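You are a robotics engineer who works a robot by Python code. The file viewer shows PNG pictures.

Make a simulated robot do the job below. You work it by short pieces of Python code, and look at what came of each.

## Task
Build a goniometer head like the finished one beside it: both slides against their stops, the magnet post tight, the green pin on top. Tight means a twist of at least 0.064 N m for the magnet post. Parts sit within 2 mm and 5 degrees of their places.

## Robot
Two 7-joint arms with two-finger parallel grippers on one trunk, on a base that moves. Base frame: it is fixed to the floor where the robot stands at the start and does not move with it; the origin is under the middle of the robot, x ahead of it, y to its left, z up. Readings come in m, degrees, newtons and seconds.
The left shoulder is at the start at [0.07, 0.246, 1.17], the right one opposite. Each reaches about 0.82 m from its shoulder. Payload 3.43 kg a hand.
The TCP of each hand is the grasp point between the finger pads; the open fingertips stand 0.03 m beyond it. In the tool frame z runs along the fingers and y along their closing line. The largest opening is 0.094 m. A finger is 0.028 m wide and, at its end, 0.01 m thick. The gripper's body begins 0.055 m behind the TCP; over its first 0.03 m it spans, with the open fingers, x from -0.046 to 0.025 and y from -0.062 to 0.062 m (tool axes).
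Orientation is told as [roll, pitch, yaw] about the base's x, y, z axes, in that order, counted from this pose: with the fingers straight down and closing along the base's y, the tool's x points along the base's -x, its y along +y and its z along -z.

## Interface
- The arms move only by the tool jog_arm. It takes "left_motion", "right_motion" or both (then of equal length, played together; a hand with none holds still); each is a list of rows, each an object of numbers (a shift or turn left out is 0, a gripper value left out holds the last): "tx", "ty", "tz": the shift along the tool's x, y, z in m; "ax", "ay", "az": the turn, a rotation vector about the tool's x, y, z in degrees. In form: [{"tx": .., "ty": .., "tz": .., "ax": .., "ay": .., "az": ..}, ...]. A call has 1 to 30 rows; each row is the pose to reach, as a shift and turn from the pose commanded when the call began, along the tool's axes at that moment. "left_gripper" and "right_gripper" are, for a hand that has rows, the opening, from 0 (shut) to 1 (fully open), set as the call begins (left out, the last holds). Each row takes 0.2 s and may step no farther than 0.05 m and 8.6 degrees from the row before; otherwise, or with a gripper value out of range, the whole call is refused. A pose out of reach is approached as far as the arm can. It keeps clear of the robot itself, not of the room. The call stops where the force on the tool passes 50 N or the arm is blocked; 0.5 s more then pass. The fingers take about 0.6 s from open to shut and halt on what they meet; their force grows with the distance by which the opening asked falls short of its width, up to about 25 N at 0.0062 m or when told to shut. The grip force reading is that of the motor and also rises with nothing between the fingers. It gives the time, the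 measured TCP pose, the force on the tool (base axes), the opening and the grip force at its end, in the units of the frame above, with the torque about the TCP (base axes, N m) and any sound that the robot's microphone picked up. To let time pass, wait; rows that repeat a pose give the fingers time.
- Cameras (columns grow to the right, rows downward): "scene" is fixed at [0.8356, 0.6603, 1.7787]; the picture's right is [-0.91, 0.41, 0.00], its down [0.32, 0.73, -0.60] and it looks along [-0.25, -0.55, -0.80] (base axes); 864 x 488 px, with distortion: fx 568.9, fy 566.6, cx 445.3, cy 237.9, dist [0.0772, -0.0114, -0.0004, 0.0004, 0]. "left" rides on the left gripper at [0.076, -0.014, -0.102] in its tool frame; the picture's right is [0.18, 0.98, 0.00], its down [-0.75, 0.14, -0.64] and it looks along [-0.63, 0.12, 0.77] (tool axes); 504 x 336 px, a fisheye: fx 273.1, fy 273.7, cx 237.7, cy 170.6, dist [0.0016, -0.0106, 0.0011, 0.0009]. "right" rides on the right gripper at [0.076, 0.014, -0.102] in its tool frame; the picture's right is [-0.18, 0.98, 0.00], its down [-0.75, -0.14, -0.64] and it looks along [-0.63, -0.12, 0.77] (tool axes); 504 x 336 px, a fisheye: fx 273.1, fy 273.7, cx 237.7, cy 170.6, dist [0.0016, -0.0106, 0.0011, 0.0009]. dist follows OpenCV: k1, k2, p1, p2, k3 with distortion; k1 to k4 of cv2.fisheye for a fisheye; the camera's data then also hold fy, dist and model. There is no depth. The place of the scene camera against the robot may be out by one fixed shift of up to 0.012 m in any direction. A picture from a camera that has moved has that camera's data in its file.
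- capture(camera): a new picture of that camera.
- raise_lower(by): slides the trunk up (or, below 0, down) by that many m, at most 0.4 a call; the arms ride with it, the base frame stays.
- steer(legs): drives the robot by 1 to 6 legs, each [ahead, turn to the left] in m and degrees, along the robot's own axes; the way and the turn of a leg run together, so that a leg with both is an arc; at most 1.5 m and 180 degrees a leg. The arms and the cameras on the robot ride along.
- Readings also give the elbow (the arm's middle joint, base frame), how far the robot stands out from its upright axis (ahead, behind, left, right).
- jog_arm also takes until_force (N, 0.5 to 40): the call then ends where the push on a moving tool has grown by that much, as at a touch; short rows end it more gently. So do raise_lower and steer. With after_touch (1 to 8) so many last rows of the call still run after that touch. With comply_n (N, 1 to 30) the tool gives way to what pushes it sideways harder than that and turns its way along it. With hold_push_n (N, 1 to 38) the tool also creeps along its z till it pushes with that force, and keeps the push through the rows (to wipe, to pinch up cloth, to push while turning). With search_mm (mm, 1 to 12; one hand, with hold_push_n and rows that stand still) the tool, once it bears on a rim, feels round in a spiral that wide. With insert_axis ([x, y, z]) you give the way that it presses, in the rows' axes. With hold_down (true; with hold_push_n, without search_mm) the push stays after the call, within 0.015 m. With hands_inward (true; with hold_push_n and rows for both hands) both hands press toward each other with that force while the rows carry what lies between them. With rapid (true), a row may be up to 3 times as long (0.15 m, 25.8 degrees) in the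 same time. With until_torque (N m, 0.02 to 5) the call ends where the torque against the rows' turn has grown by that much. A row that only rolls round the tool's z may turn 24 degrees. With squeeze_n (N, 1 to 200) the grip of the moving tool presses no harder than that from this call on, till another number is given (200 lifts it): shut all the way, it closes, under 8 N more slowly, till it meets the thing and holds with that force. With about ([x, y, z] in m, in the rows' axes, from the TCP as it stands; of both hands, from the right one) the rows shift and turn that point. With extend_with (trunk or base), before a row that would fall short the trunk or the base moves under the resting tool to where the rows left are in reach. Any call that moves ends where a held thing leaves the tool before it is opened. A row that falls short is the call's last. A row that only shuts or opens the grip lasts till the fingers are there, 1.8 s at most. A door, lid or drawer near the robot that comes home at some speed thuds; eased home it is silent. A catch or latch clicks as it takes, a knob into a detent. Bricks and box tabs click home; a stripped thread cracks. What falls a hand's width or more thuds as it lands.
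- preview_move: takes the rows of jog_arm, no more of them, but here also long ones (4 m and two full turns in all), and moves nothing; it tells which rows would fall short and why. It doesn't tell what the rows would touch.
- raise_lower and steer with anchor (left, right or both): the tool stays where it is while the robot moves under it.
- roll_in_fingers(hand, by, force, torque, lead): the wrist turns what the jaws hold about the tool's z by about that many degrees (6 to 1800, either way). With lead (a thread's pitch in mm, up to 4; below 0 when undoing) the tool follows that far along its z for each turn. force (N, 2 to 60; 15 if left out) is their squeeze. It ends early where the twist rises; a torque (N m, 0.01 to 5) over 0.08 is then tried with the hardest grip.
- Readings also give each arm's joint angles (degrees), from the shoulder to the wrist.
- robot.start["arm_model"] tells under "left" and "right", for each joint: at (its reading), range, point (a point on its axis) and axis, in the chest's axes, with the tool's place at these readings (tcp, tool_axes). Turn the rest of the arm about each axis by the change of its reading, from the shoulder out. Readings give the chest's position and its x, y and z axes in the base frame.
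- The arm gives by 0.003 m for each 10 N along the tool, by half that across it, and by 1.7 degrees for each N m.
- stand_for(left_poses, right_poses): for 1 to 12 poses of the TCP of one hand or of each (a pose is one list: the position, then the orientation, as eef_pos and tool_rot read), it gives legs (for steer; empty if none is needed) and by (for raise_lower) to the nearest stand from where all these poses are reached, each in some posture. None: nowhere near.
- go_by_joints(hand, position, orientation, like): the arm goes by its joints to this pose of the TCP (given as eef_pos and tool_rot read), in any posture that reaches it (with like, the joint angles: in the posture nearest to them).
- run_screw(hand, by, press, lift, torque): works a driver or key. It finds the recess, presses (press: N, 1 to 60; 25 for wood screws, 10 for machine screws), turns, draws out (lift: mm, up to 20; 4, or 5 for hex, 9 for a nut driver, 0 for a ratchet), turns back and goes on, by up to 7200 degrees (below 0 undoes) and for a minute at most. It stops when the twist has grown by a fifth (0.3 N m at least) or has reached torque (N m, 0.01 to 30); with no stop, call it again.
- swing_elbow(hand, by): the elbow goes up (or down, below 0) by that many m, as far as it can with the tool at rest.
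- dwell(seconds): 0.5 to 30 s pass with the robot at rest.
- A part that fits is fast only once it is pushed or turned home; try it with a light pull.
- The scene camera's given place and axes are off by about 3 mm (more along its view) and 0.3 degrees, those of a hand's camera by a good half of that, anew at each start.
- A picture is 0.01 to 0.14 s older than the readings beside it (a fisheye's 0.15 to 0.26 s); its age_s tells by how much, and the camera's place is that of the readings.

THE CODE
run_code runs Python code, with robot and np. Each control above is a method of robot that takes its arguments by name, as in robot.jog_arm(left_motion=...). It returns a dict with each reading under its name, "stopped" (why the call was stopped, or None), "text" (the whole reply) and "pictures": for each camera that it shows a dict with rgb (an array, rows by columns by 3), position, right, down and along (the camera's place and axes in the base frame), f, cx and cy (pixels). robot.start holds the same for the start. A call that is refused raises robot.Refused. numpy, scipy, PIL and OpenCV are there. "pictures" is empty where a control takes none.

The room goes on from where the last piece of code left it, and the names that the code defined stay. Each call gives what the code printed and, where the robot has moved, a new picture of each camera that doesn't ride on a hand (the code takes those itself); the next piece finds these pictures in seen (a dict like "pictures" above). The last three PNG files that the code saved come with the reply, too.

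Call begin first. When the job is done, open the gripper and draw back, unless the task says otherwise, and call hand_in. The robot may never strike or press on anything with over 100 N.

Request:
begin()

```text
The code runs in /workdir/runs/start0.
clock: 0.0
left_eef_pos: [0.4407, 0.3872, 1.1786]
left_tool_rot: [0.0, 0.0, 0.1]
left_wrist_force: [0.8, -0.6, 0.8]
left_torque: [0.02, -0.01, -0.01]
left_width: 0.0938
left_grasp_force: 0.0
left_joint angles: [168.3, -5.8, -27.5, 101.0, 35.6, -84.9, -5.2]
left_elbow: [0.1534, 0.2327, 1.4492]
right_eef_pos: [0.3565, -0.0375, 1.1391]
right_tool_rot: [0.0, 0.0, -0.1]
right_wrist_force: [0.5, -0.2, 0.7]
right_torque: [0.0, 0.0, 0.0]
right_width: 0.0939
right_grasp_force: 0.0
right_joint angles: [140.7, 27.0, 69.5, 114.7, 104.6, 94.5, -133.4]
right_elbow: [0.251, -0.3544, 1.3733]
trunk travel left (down, up): [-0.75, 0.09]
robot x, y, heading: [0.0015, 0.0003, -0.2]
stands out: [0.487, 0.272, 0.45, 0.421]
chest position: [-0.0001, 0.0004, 1.1695]
chest axes: [[1.0, 0.0, -0.0001], [0.0, 1.0, -0.0001], [0.0001, 0.0001, 1.0]]
at 0 s; pictures: scene
```

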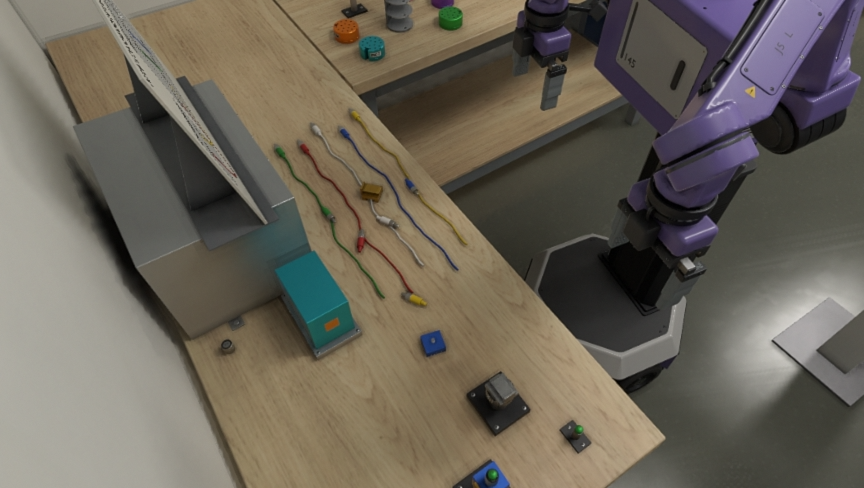

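```python
import json
from PIL import Image
print(robot.start.keys())
for k,v in robot.start.items():
    if k not in('pictures','text'): print(k,v)
print({k:(v if k!='rgb' else v.shape) for k,v in robot.start['pictures']['scene'].items()})
for c in ['left','right']:
    r=robot.capture(camera=c)
    p=r['pictures'][c]
    print({k:(v if k!='rgb' else v.shape) for k,v in p.items()})
    Image.fromarray(p['rgb']).resize((1008,672),Image.LANCZOS).save(c+'.png')
im=Image.fromarray(robot.start['pictures']['scene']['rgb'])
im.crop((400,310,640,488)).resize((1200,890),Image.LANCZOS).save('sc.png')
```

```text
dict_keys(['stopped', 'text', 'clock', 'left_eef_pos', 'left_tool_rot', 'left_wrist_force', 'left_torque', 'left_width', 'left_grasp_force', 'left_joint angles', 'left_elbow', 'right_eef_pos', 'right_tool_rot', 'right_wrist_force', 'right_torque', 'right_width', 'right_grasp_force', 'right_joint angles', 'right_elbow', 'trunk travel left (down, up)', 'robot x, y, heading', 'stands out', 'chest position', 'chest axes', 'pictures', 'arm_model'])
stopped None
clock 0.0
left_eef_pos [0.4407, 0.3872, 1.1786]
left_tool_rot [0.0, 0.0, 0.1]
left_wrist_force [0.8, -0.6, 0.8]
left_torque [0.02, -0.01, -0.01]
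left_width 0.0938
left_grasp_force 0.0
left_joint angles [168.3, -5.8, -27.5, 101.0, 35.6, -84.9, -5.2]
left_elbow [0.1534, 0.2327, 1.4492]
right_eef_pos [0.3565, -0.0375, 1.1391]
right_tool_rot [0.0, 0.0, -0.1]
right_wrist_force [0.5, -0.2, 0.7]
right_torque [0.0, 0.0, 0.0]
right_width 0.0939
right_grasp_force 0.0
right_joint angles [140.7, 27.0, 69.5, 114.7, 104.6, 94.5, -133.4]
right_elbow [0.251, -0.3544, 1.3733]
trunk travel left (down, up) [-0.75, 0.09]
robot x, y, heading [0.0015, 0.0003, -0.2]
stands out [0.487, 0.272, 0.45, 0.421]
chest position [-0.0001, 0.0004, 1.1695]
chest axes [[1.0, 0.0, -0.0001], [0.0, 1.0, -0.0001], [0.0001, 0.0001, 1.0]]
arm_model {'left': {'at': [168.35, -5.83, -27.51, 100.97, 35.63, -84.92, -5.16], 'range': [[-66.0, 170.0], [-23.0, 147.0], [-147.0, 147.0], [2.0, 144.0], [-164.0, 164.0], [-164.0, 164.0], [-172.0, 172.0]], 'point': [[0.0699, 0.177, 0.0001], [0.0699, 0.2462, 0.0001], [0.0873, 0.2374, 0.0847], [0.1541, 0.2304, 0.2783], [0.253, 0.2804, 0.2721], [0.4404, 0.3874, 0.2002], [0.4405, 0.3874, 0.1452]], 'axis': [[0.0, -1.0, -0.0001], [-0.9794, 0.0, 0.2019], [-0.2008, 0.1017, -0.9743], [-0.4343, 0.8823, 0.1816], [-0.8239, -0.4705, 0.316], [0.0773, -0.8625, 0.5001], [-0.0006, -0.0002, 1.0]], 'slides': [False, False, False, False, False, False, False], 'tcp': [0.4405, 0.3875, 0.0102], 'tool_axes': [[-1.0, 0.0003, -0.0006], [0.0003, 1.0, 0.0002], [0.0006, 0.0002, -1.0]]}, 'right': {'at': [140.65, 26.99, 69.53, 114.68, 104.64, 94.52, -133.39], 'range': [[-66.0, 170.0], [-23.0, 147.0], [-147.0, 147.0], [2.0, 144.0], [-164.0, 164.0], [-164.0, 164.0], [-172.0, 172.0]], 'point': [[0.0699, -0.1771, 0.0001], [0.0699, -0.2463, 0.0001], [0.1189, -0.2858, 0.0599], [0.2494, -0.353, 0.2028], [0.2986, -0.2534, 0.2023], [0.3566, -0.0378, 0.159], [0.3566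, -0.0378, 0.104]], 'axis': [[0.0, -1.0, -0.0001], [0.7734, 0.0, -0.6339], [0.5649, -0.4539, 0.6891], [-0.6239, 0.3116, 0.7167], [0.2548, 0.9481, -0.1904], [-0.628, 0.5959, -0.5005], [0.001, 0.0005, -1.0]], 'slides': [False, False, False, False, False, False, False], 'tcp': [0.3568, -0.0377, -0.031], 'tool_axes': [[-1.0, 0.0013, -0.001], [0.0013, 1.0, 0.0005], [0.001, 0.0005, -1.0]]}}
{'position': array([0.8356, 0.6603, 1.7787]), 'right': array([-0.9137,  0.4065,  0.    ]), 'down': array([ 0.3239,  0.7281, -0.6041]), 'along': array([-0.2455, -0.5519, -0.7969]), 'f': 568.9, 'cx': 445.3, 'cy': 237.9, 'fy': 566.6, 'dist': array([ 0.0772, -0.0114, -0.0004,  0.0004,  0.    ]), 'model': 'radial', 'age_s': 0.024, 'rgb': (488, 864, 3)}
{'position': array([0.3642, 0.3741, 1.282 ]), 'right': array([-0.1832,  0.9831,  0.0011]), 'down': array([0.7542, 0.1399, 0.6416]), 'along': array([ 0.6306,  0.1183, -0.767 ]), 'f': 273.1, 'cx': 237.7, 'cy': 170.6, 'fy': 273.7, 'dist': array([ 0.0016, -0.0106,  0.0011,  0.0009]), 'model': 'fisheye', 'age_s': 0.179, 'rgb': (336, 504, 3)}
{'position': array([ 0.2797, -0.0241,  1.2409]), 'right': array([ 0.1846,  0.9829, -0.    ]), 'down': array([ 0.7531, -0.1415,  0.6424]), 'along': array([ 0.6315, -0.1186, -0.7663]), 'f': 273.1, 'cx': 237.7, 'cy': 170.6, 'fy': 273.7, 'dist': array([ 0.0016, -0.0106,  0.0011,  0.0009]), 'model': 'fisheye', 'age_s': 0.171, 'rgb': (336, 504, 3)}
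at 0 s; pictures: left.png, right.png, sc.png
```

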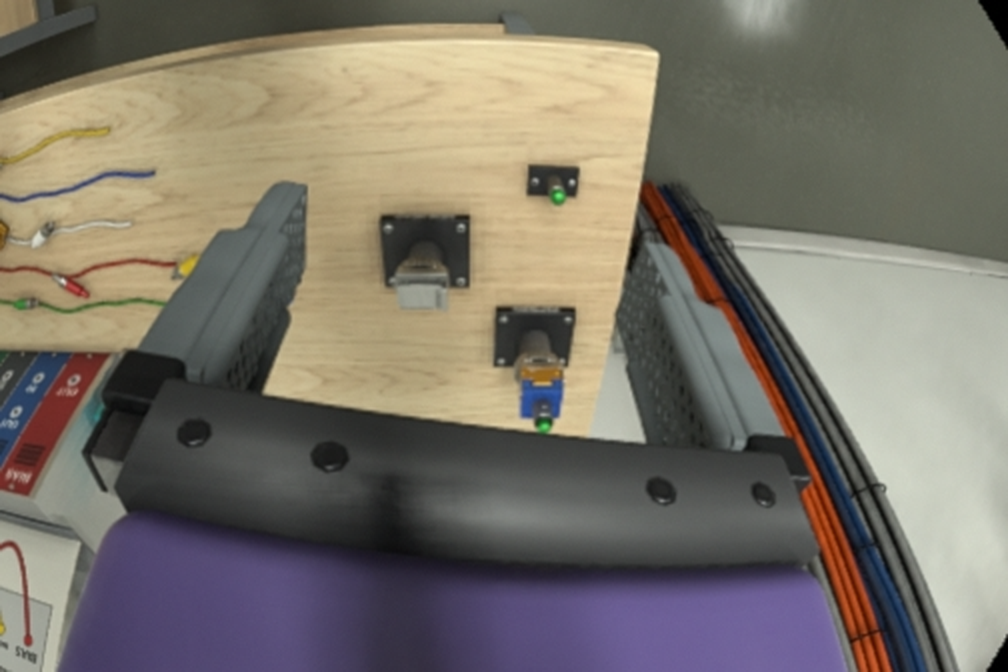

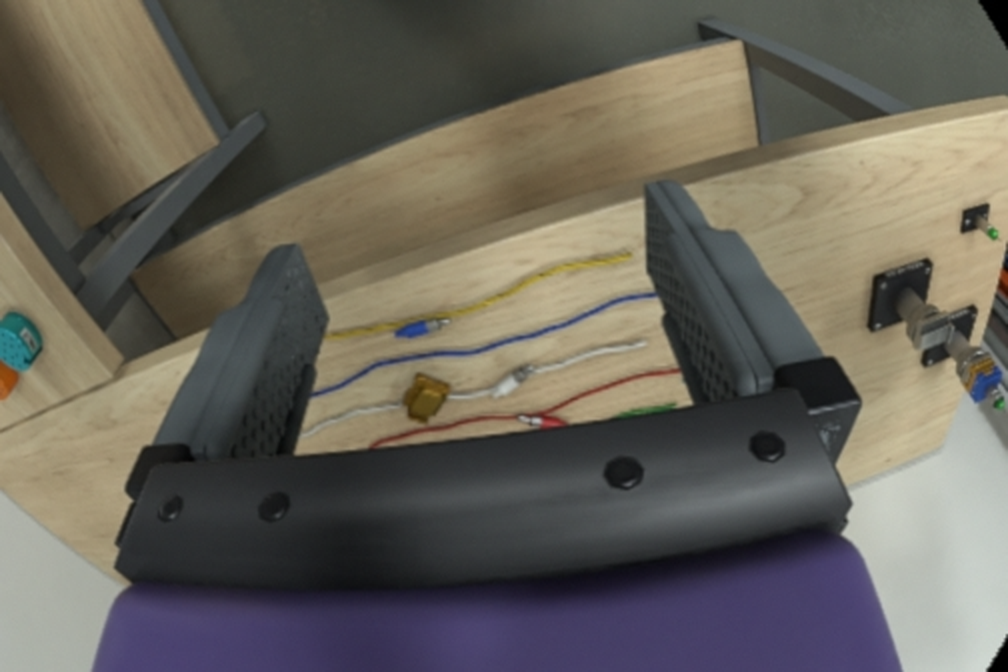

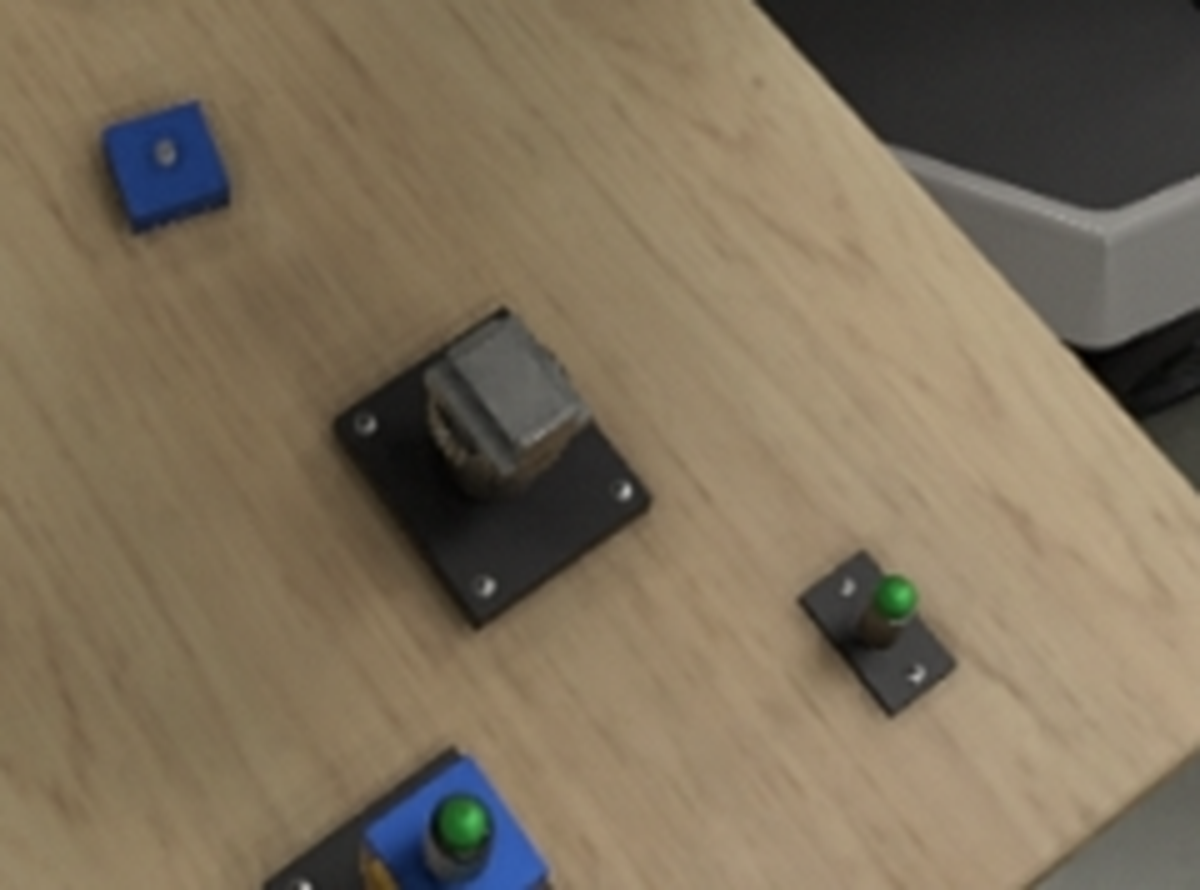

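```python
import cv2
from scipy.spatial.transform import Rotation as Rot
S0=robot.start['pictures']['scene']
def Rcam(p): return np.array([p['right'],p['down'],p['along']]).T
def K(p): return np.array([[p['f'],0,p['cx']],[0,p['fy'],p['cy']],[0,0,1.]])
def ray(p,u,v):
    pt=np.array([[[u,v]]],float)
    if p['model']=='fisheye': n=cv2.fisheye.undistortPoints(pt,K(p),np.array(p['dist'],float))[0,0]
    else: n=cv2.undistortPoints(pt,K(p),np.array(p['dist'],float))[0,0]
    d=Rcam(p)@np.array([n[0],n[1],1]); return d/np.linalg.norm(d)
def proj(p,X):
    X=np.atleast_2d(np.array(X,float)); Xc=(X-p['position'])@Rcam(p)
    if p['model']=='fisheye':
        r=np.hypot(Xc[:,0],Xc[:,1]); th=np.arctan2(r,Xc[:,2]); k=p['dist']
        td=th*(1+k[0]*th**2+k[1]*th**4+k[2]*th**6+k[3]*th**8)
        s=td/np.maximum(r,1e-12)
        return np.c_[p['f']*Xc[:,0]*s+p['cx'],p['fy']*Xc[:,1]*s+p['cy']]
    return cv2.projectPoints(Xc,np.zeros(3),np.zeros(3),K(p),np.array(p['dist'],float))[0][:,0]
def onz(p,u,v,z):
    d=ray(p,u,v); return p['position']+d*(z-p['position'][2])/d[2]
def tri(obs):
    A=np.zeros((3,3));b=np.zeros(3)
    for p,u,v in obs:
        d=ray(p,u,v);M=np.eye(3)-np.outer(d,d);A+=M;b+=M@p['position']
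    X=np.linalg.solve(A,b)
    return X,[np.round(proj(p,X)[0]-[u,v],1) for p,u,v in obs]
def cap(c): return robot.capture(camera=c)['pictures'][c]
def crop(p,box,s,name):
    im=Image.fromarray(p['rgb']).crop(box); im.resize((int(im.width*s),int(im.height*s)),Image.BICUBIC).save(name)
L0=cap('left');R0=cap('right')
print(tri([(S0,579.5,429.3),(L0,278.5,97.5),(R0,496,116)]))
print(tri([(S0,497,427.2),(L0,231.5,141)]),tri([(S0,524.6,408),(L0,231.5,113.5)]),tri([(S0,473,394.5),(L0,195.5,141)]))
crop(S0,(190,240,390,380),6,'a.png')
crop(S0,(290,100,490,240),6,'b.png')
crop(L0,(170,70,330,230),6,'c.png')
```

```text
(array([0.52587174, 0.46921184, 0.88885979]), [array([-1.4,  0.6]), array([-0.4, -1.6]), array([0.9, 0.4])])
(array([0.63493673, 0.41246951, 0.87316819]), [array([0.6, 0.6]), array([-0.7,  0.2])]) (array([0.57993019, 0.40293372, 0.8731437 ]), [array([0.6, 0.6]), array([-0.7,  0.2])]) (array([0.64655747, 0.34855047, 0.87254629]), [array([0.3, 0.4]), array([-0.4,  0.1])])
at 0 s; pictures: a.png, b.png, c.png
```

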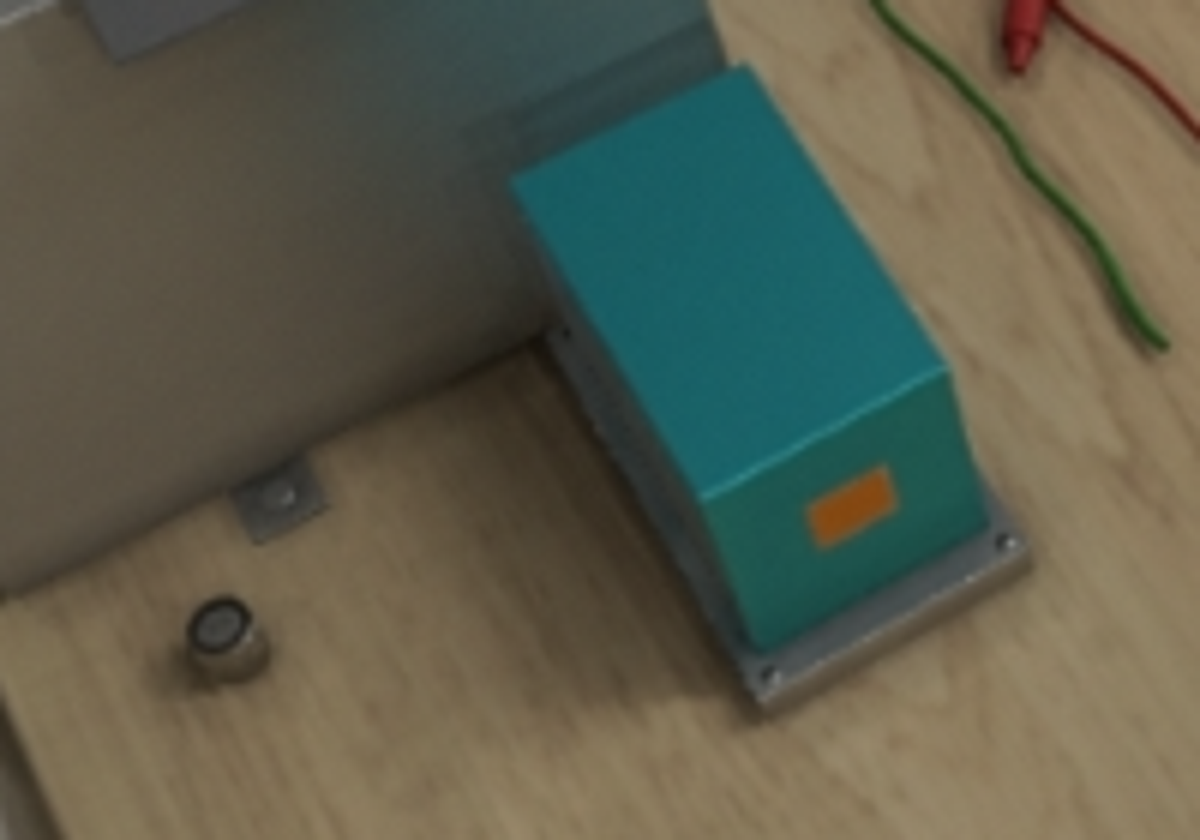

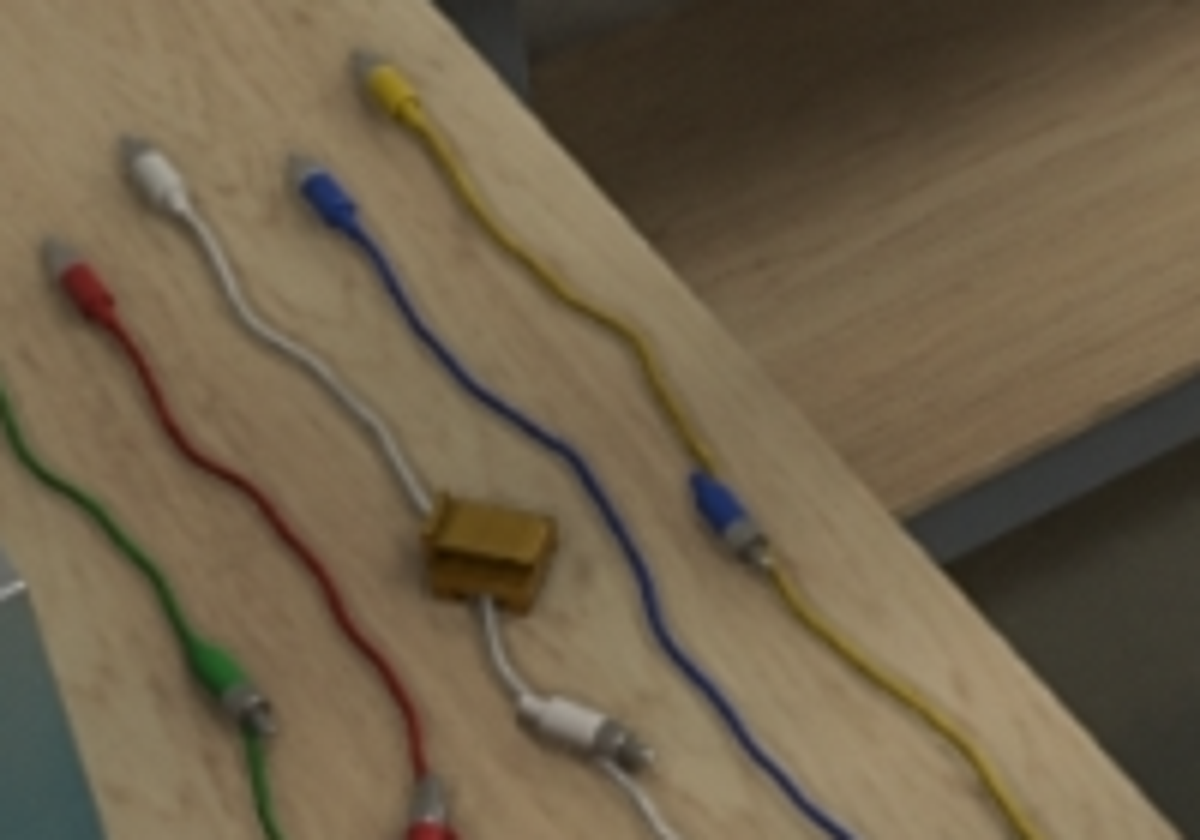

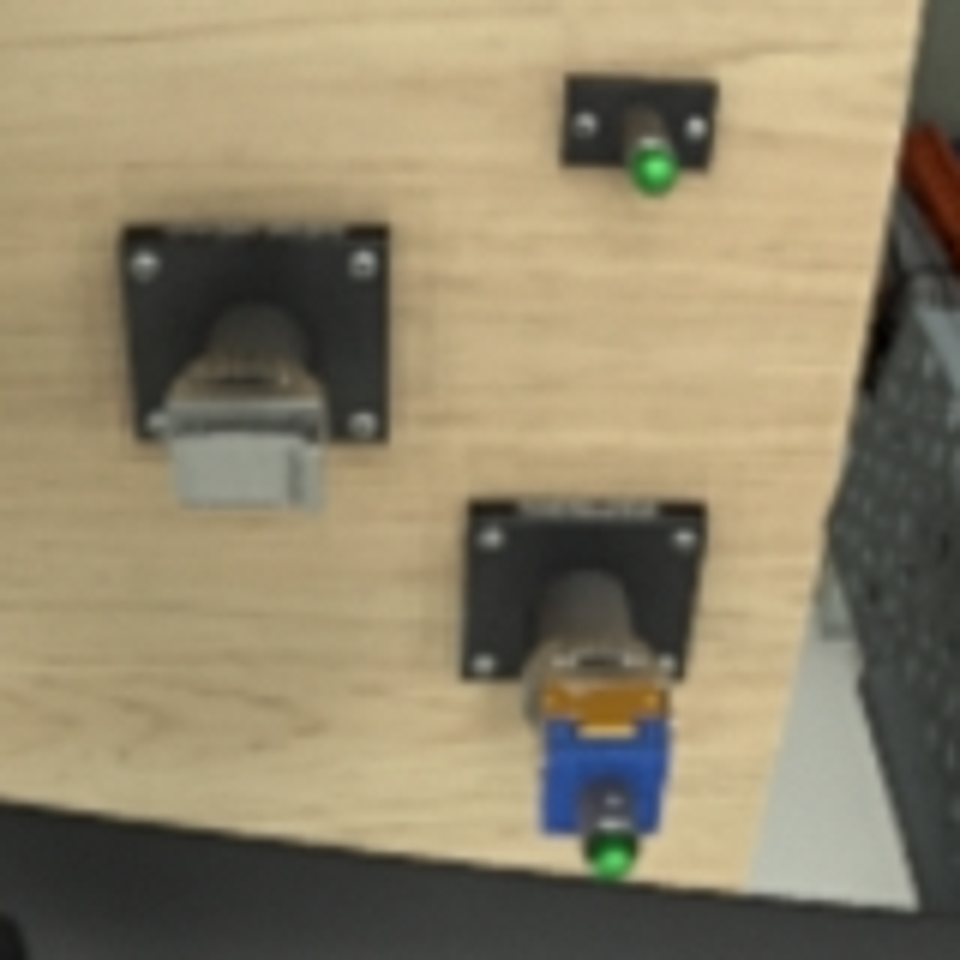

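```python
for n,(u,v,z) in dict(orange=(371.5,191,.875),blue=(433,342,.872),post=(227.5,347,.87),posttop=(226.5,344,.885),tealtopA=(275,270,.96),tealtopB=(314,251,.96),tealtopC=(348,301,.96),tealtopD=(307,323,.96),tealbase1=(317,359,.862),tealbase2=(361,334,.862),boxcorner=(190,339,.862),boxc2=(281,297,.862),corner=(665,438,.862),edge=(420,170,.862),edge2=(357,92,.862),back=(240,488,.862),back2=(180,335,.862)).items():
    print(n,onz(S0,u,v,z).round(3))
print(tri([(S0,371.5,189),(R0,213,199)]))
print(tri([(S0,492.5,475),(L0,271.7,212.5)]))
print(tri([(S0,665,438),(L0,328.5,24.5)]))
```

```text
orange [ 0.649 -0.144  0.875]
blue [0.669 0.234 0.872]
post [0.997 0.095 0.87 ]
posttop [0.994 0.098 0.885]
tealtopA [0.879 0.038 0.96 ]
tealtopB [0.807 0.026 0.96 ]
tealtopC [0.785 0.148 0.96 ]
tealtopD [0.858 0.161 0.96 ]
tealbase1 [0.863 0.176 0.862]
tealbase2 [0.779 0.162 0.862]
boxcorner [1.054 0.048 0.862]
boxc2 [0.889 0.028 0.862]
corner [0.399 0.528 0.862]
edge [ 0.527 -0.171  0.862]
edge2 [ 0.568 -0.482  0.862]
back [1.024 0.33  0.862]
back2 [1.068 0.032 0.862]
(array([ 0.64647931, -0.14445374,  0.87475489]), [array([1.2, 1.5]), array([-1.4,  1.6])])
(array([0.69310368, 0.49389541, 0.9790552 ]), [array([0. , 0.1]), array([-0.,  0.])])
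(array([0.39749267, 0.52559006, 0.8563103 ]), [array([-1.1, -0.3]), array([ 0.9, -0.4])])
at 0 s; pictures: none, as the robot has not moved
```

```python
D0=np.diag([-1.,1,-1])
def Rrpy(r,p,y): return Rot.from_euler('xyz',[r,p,y],degrees=True).as_matrix()@D0
def rpy(R): return Rot.from_matrix(R@D0).as_euler('xyz',degrees=True)
last=dict(robot.start)
def upd(r):
    global last
    for k,v in r.items(): last[k]=v
    return r
def pose(h): return np.array(last[h+'_eef_pos'],float),Rrpy(*last[h+'_tool_rot'])
def row(t,a=(0,0,0)): return dict(tx=float(t[0]),ty=float(t[1]),tz=float(t[2]),ax=float(a[0]),ay=float(a[1]),az=float(a[2]))
def rows_to(h,p,R=None,step=0.03,astep=6,nmin=1):
    p0,R0_=pose(h)
    if R is None:R=R0_
    t=R0_.T@(np.array(p,float)-p0); a=np.degrees(Rot.from_matrix(R0_.T@R).as_rotvec())
    n=max(nmin,int(np.ceil(np.linalg.norm(t)/step)),int(np.ceil(np.linalg.norm(a)/astep)))
    return [row(t*(i+1)/n,a*(i+1)/n) for i in range(n)]
def st(h):
    print(h,'t',last['clock'],'pos',last[h+'_eef_pos'],'rot',last[h+'_tool_rot'],'F',last[h+'_wrist_force'],'T',last[h+'_torque'],'w',last[h+'_width'],'g',last[h+'_grasp_force'],'stop',last['stopped'])
def jog(h,rows,grip=None,**kw):
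    a={h+'_motion':rows}
    if grip is not None:a[h+'_gripper']=grip
    return upd(robot.jog_arm(**a,**kw))
def move(h,p,R=None,step=0.03,astep=6,grip=None,quiet=False,**kw):
    if R is None:R=pose(h)[1]
    for it in range(4):
        rs=rows_to(h,p,R,step,astep)
        r=jog(h,rs[:30],grip,**kw)
        if len(rs)<=30 or r['stopped']:break
    if not quiet: st(h)
    return r
def prev(h,p,R=None):
    rs=rows_to(h,p,R,0.05,8.5)
    r=robot.preview_move(**{h+'_motion':rs[:30]}); print(r['text']); return r
def cap(c):
    r=robot.capture(camera=c); upd(r); p=r['pictures'][c]
    if c!='scene': p['tool']=pose(c)
    return p
def show(p,name,s=2,box=None,flip=True):
    im=Image.fromarray(p['rgb'])
    if box: im=im.crop(box)
    im=im.resize((int(im.width*s),int(im.height*s)),Image.BICUBIC)
    im.save(name)
prev('left',[0.60,0.47,1.08],Rrpy(0,0,9.5))
r=move('left',[0.60,0.47,1.08],Rrpy(0,0,9.5))
print(r['text'])
L1=cap('left');show(L1,'a.png')
```

```text
every row is in reach
left t 2.0 pos [0.5999, 0.469, 1.0825] rot [0.0, 0.0, 9.2] F [0.1, 0.3, 0.2] T [0.04, -0.01, 0.02] w 0.0938 g 0.0 stop None
clock: 2.0
left_eef_pos: [0.5999, 0.469, 1.0825]
left_tool_rot: [0.0, 0.0, 9.2]
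left_wrist_force: [0.1, 0.3, 0.2]
left_torque: [0.04, -0.01, 0.02]
left_width: 0.0938
left_grasp_force: 0.0
left_joint angles: [129.1, 12.1, -24.8, 53.7, 39.0, -90.4, 7.9]
left_elbow: [0.3054, 0.3185, 1.3254]
right_eef_pos: [0.3565, -0.0376, 1.1391]
right_tool_rot: [0.0, -0.1, -0.1]
right_wrist_force: [-0.2, 0.3, 0.9]
right_torque: [0.01, 0.01, 0.03]
right_width: 0.0939
right_grasp_force: 0.0
right_joint angles: [140.6, 27.0, 69.5, 114.7, 104.6, 94.5, -133.4]
right_elbow: [0.251, -0.3544, 1.3733]
left joints allow a turn about the tool's z of: [210.0, -170.0]
trunk travel left (down, up): [-0.75, 0.09]
robot x, y, heading: [0.0015, 0.0003, -0.2]
stands out: [0.648, 0.272, 0.533, 0.421]
chest position: [-0.0004, 0.0002, 1.1695]
chest axes: [[1.0, 0.0001, 0.0002], [-0.0001, 1.0, 0.0001], [-0.0002, -0.0001, 1.0]]
at 2 s; pictures: scene, a.png
```

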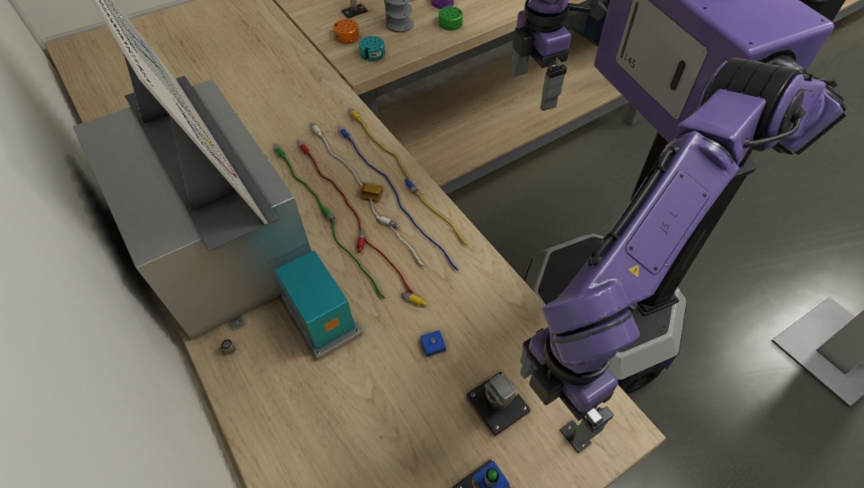

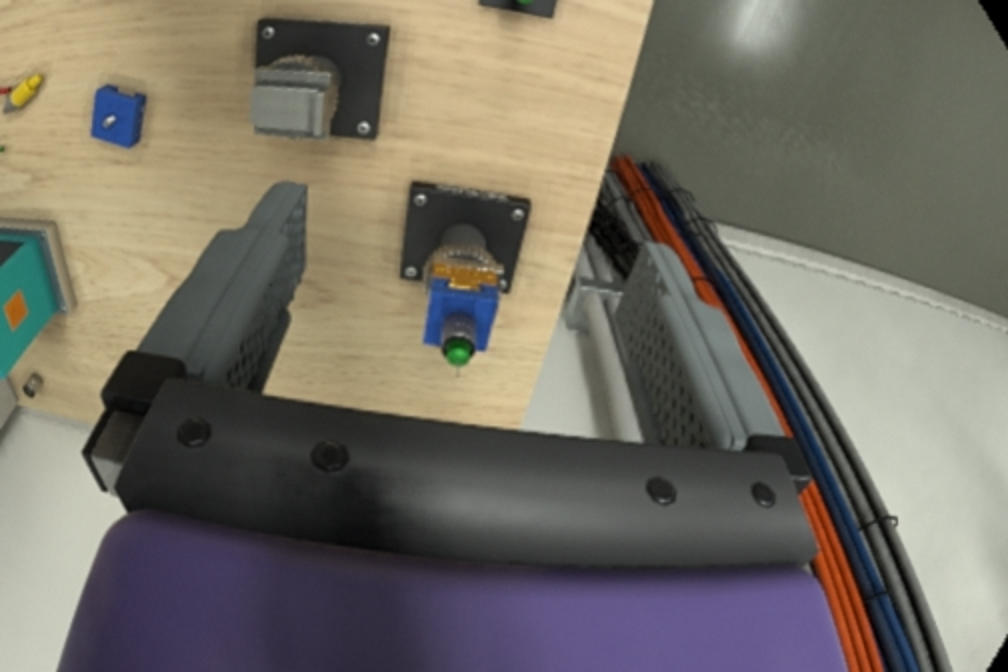

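```python
print(tri([(L1,229.2,175.3),(L0,271.7,212.5),(S0,492.5,475)]))
crop(L1,(180,80,290,200),8,'a.png')
crop(L1,(110,0,220,90),8,'b.png')
R=Rrpy(0,-25,9.5)
prev('left',[0.635,0.484,1.02],R)
r=move('left',[0.635,0.484,1.02],R)
L2=cap('left');show(L2,'c.png')
```

```text
(array([0.69321704, 0.49437658, 0.97968824]), [array([-0.7, -0.7]), array([0.2, 0.4]), array([0.1, 0.3])])
every row is in reach
left t 3.7 pos [0.6336, 0.4855, 1.0189] rot [0.2, -24.8, 9.5] F [0.4, 0.2, 0.0] T [-0.02, -0.01, 0.0] w 0.0938 g 0.0 stop None
at 4 s; pictures: scene, a.png, b.png, c.png
```

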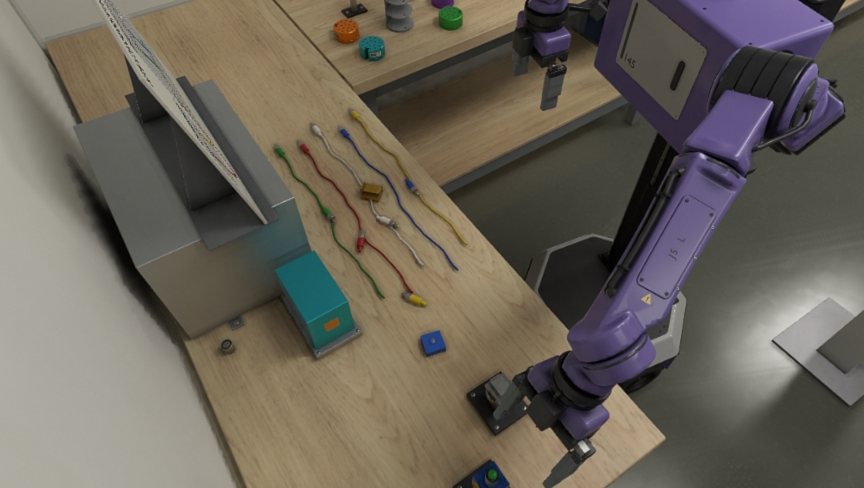

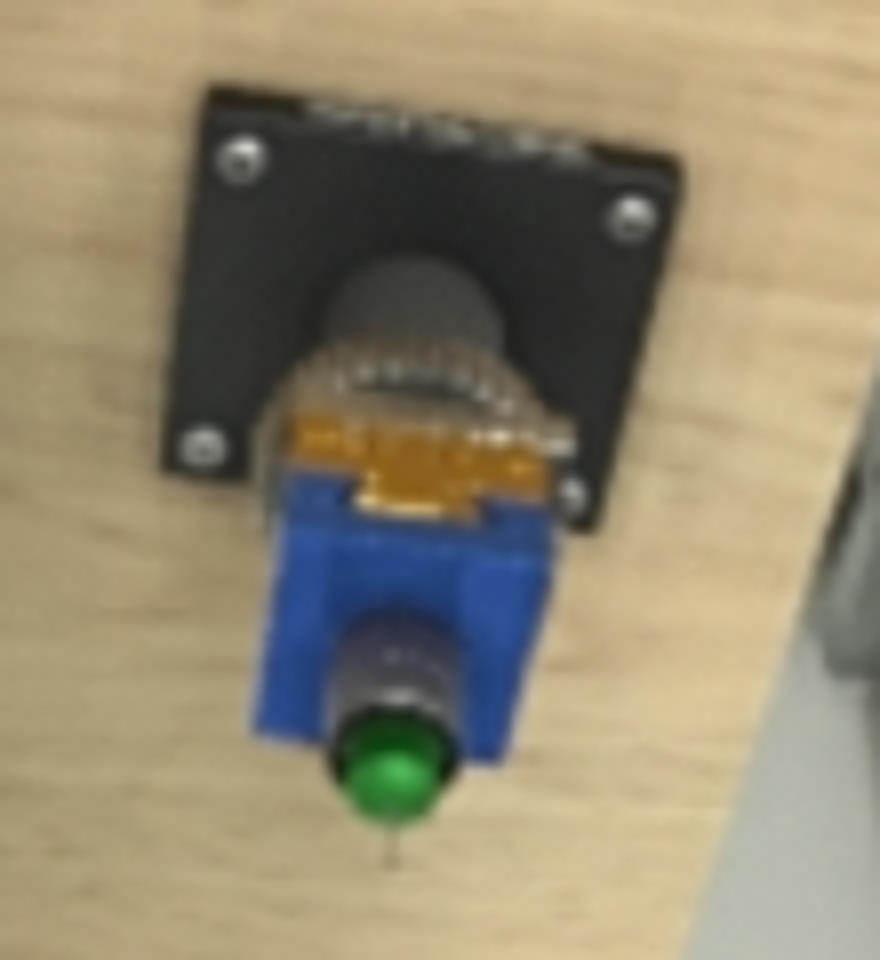

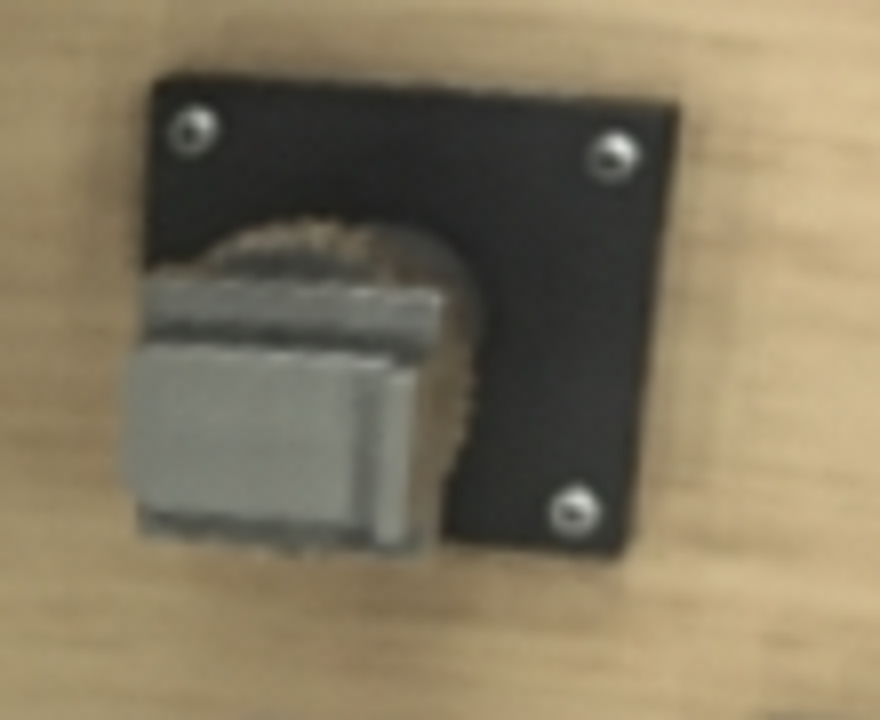

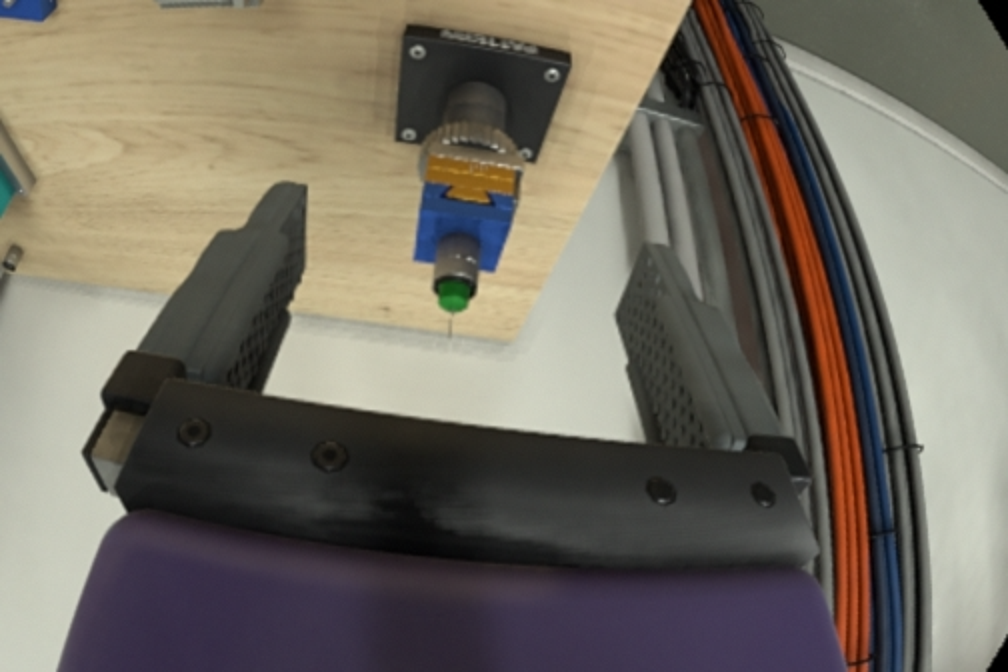

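```python
R=Rrpy(0,-45,9.5)
prev('left',[0.665,0.489,0.985],R)
r=move('left',[0.665,0.489,0.985],R,step=0.015)
L3=cap('left');show(L3,'a.png')
crop(L2,(190,50,290,180),7,'b.png')
crop(L3,(170,40,300,200),6,'c.png')
```

```text
every row is in reach
left t 5.1 pos [0.6678, 0.4898, 0.9862] rot [0.0, -45.3, 9.5] F [-0.4, 0.6, 0.0] T [-0.02, 0.01, 0.03] w 0.0938 g 0.0 stop None
at 5 s; pictures: scene, a.png, b.png, c.png
```

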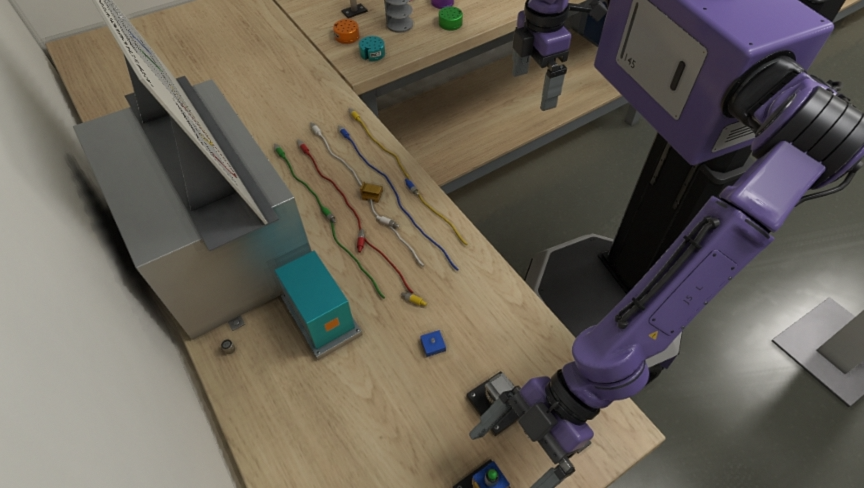

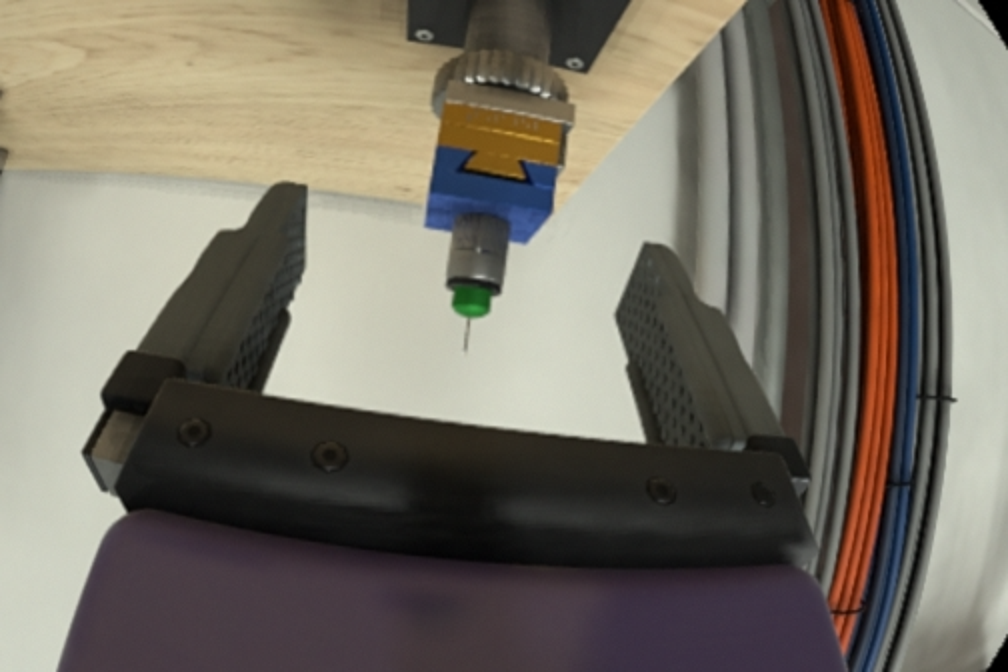

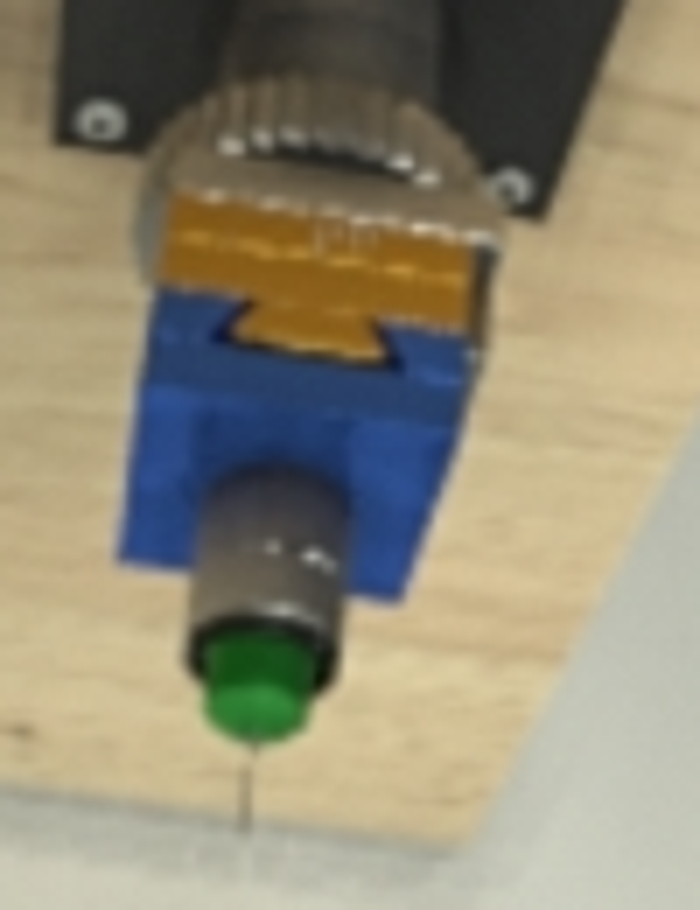

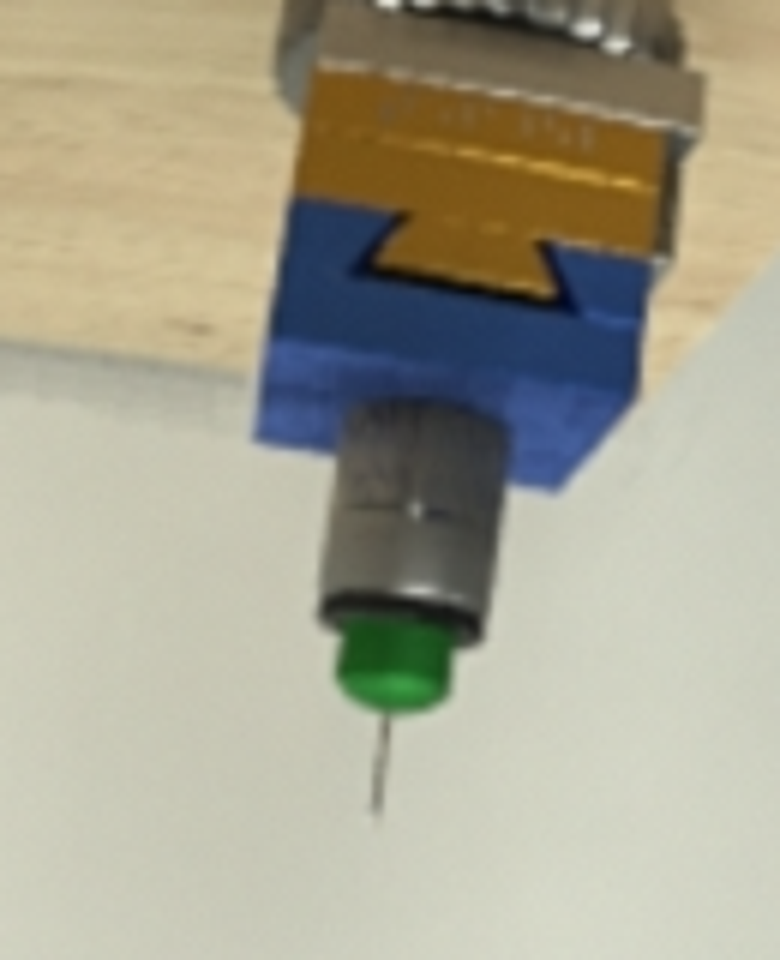

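```python
views={'L0':L0,'L1':L1,'L2':L2,'L3':L3}
move('left',[0.62,0.48,1.05],Rrpy(0,-30,9.5))
move('left',[0.58,0.373,1.03],Rrpy(0,-20,9.5))
move('left',[0.585,0.373,0.975],Rrpy(0,-15,9.5),step=0.015)
views['L4']=cap('left');show(views['L4'],'a.png')
move('left',[0.59,0.374,0.965],Rrpy(0,-38,9.5),step=0.015)
views['L5']=cap('left');show(views['L5'],'b.png')
```

```text
left t 6.3 pos [0.6198, 0.4774, 1.0503] rot [-0.2, -30.0, 9.9] F [1.1, -0.1, -0.3] T [0.0, -0.01, 0.0] w 0.0938 g 0.0 stop None
left t 7.7 pos [0.5788, 0.375, 1.0314] rot [0.0, -20.1, 9.2] F [-0.6, -0.1, -0.4] T [0.01, 0.0, -0.03] w 0.0938 g 0.0 stop None
left t 9.0 pos [0.5844, 0.3728, 0.9726] rot [0.1, -14.6, 9.6] F [1.1, -0.4, -0.6] T [-0.03, -0.01, 0.03] w 0.0938 g 0.0 stop None
left t 10.3 pos [0.5896, 0.3738, 0.9662] rot [0.0, -38.3, 9.5] F [-0.3, -0.4, -0.6] T [0.0, 0.02, -0.01] w 0.0938 g 0.1 stop None
at 10 s; pictures: scene, a.png, b.png
```

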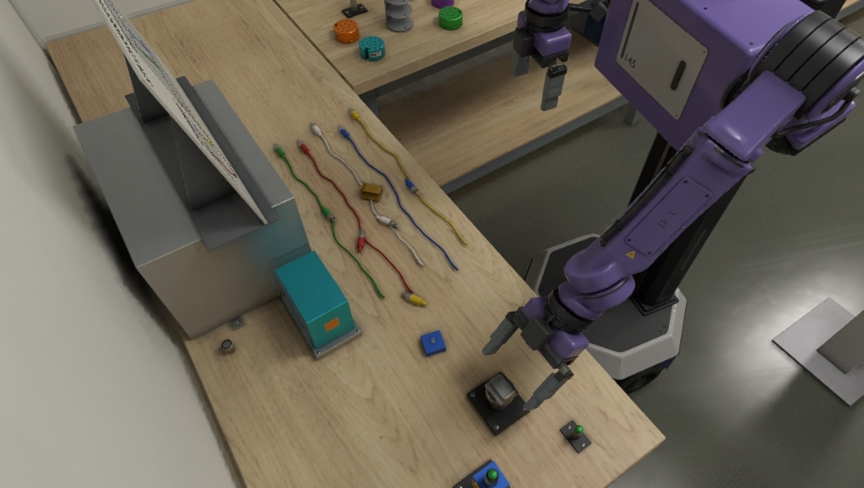

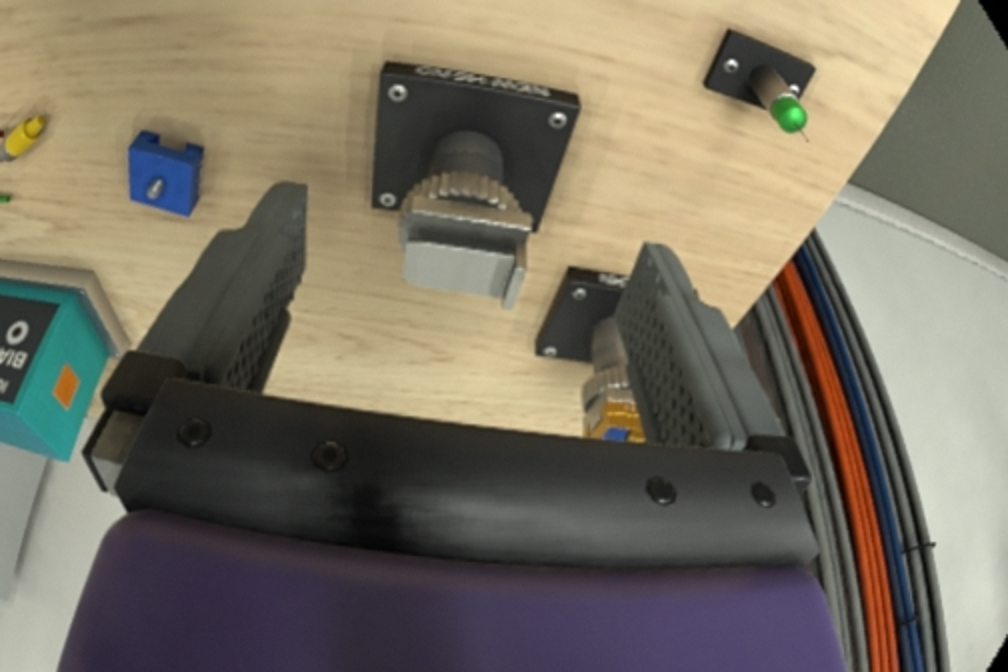

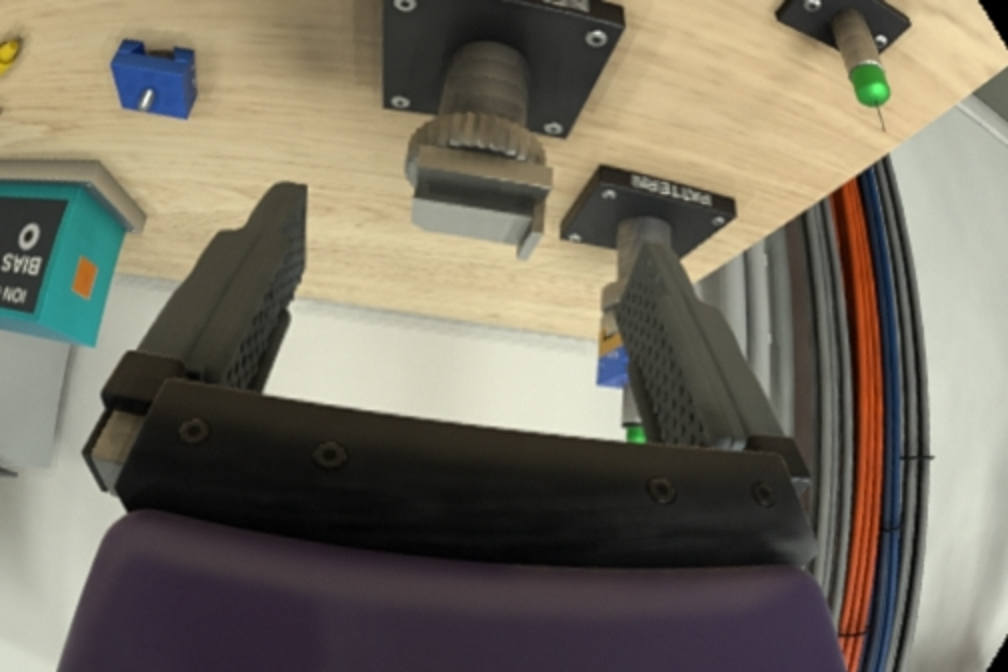

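```python
move('left',[0.60,0.36,1.04],Rrpy(0,-10,9.5))
r=prev('left',[0.616,0.35,1.02],Rrpy(0,-15,99.5))
move('left',[0.616,0.35,1.02],Rrpy(0,-15,99.5))
print(last['text'])
views['L6']=cap('left');show(views['L6'],'a.png')
r=prev('left',[0.616,0.355,0.965],Rrpy(0,-38,99.5))
```

```text
left t 11.8 pos [0.6008, 0.3599, 1.0391] rot [0.0, -9.6, 9.5] F [-0.6, -0.1, -0.2] T [0.0, 0.0, -0.02] w 0.0938 g 0.1 stop None
every row is in reach
left t 15.4 pos [0.6168, 0.3507, 1.0198] rot [-0.1, -14.9, 99.4] F [-0.1, -0.5, 0.0] T [0.01, 0.0, 0.0] w 0.0938 g 0.0 stop None
clock: 15.4
left_eef_pos: [0.6168, 0.3507, 1.0198]
left_tool_rot: [-0.1, -14.9, 99.4]
left_wrist_force: [-0.1, -0.5, 0.0]
left_torque: [0.01, 0.0, 0.0]
left_width: 0.0938
left_grasp_force: 0.0
left_joint angles: [123.6, -12.4, -29.3, 65.3, 39.2, -77.0, 105.8]
left_elbow: [0.3207, 0.1961, 1.3065]
right_eef_pos: [0.3563, -0.0375, 1.1388]
right_tool_rot: [0.0, 0.0, -0.1]
right_wrist_force: [0.7, 0.0, 0.0]
right_torque: [0.05, -0.02, -0.01]
right_width: 0.0939
right_grasp_force: 0.0
right_joint angles: [140.5, 27.0, 69.5, 114.8, 104.6, 94.4, -133.3]
right_elbow: [0.247, -0.3515, 1.3715]
left joints allow a turn about the tool's z of: [320.0, -70.0]
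trunk travel left (down, up): [-0.75, 0.09]
robot x, y, heading: [0.0015, 0.0003, -0.2]
stands out: [0.683, 0.272, 0.381, 0.421]
chest position: [0.0003, -0.0, 1.1709]
chest axes: [[1.0, 0.0, -0.0003], [0.0, 1.0, 0.0], [0.0003, 0.0, 1.0]]
every row is in reach
at 15 s; pictures: scene, a.png
```

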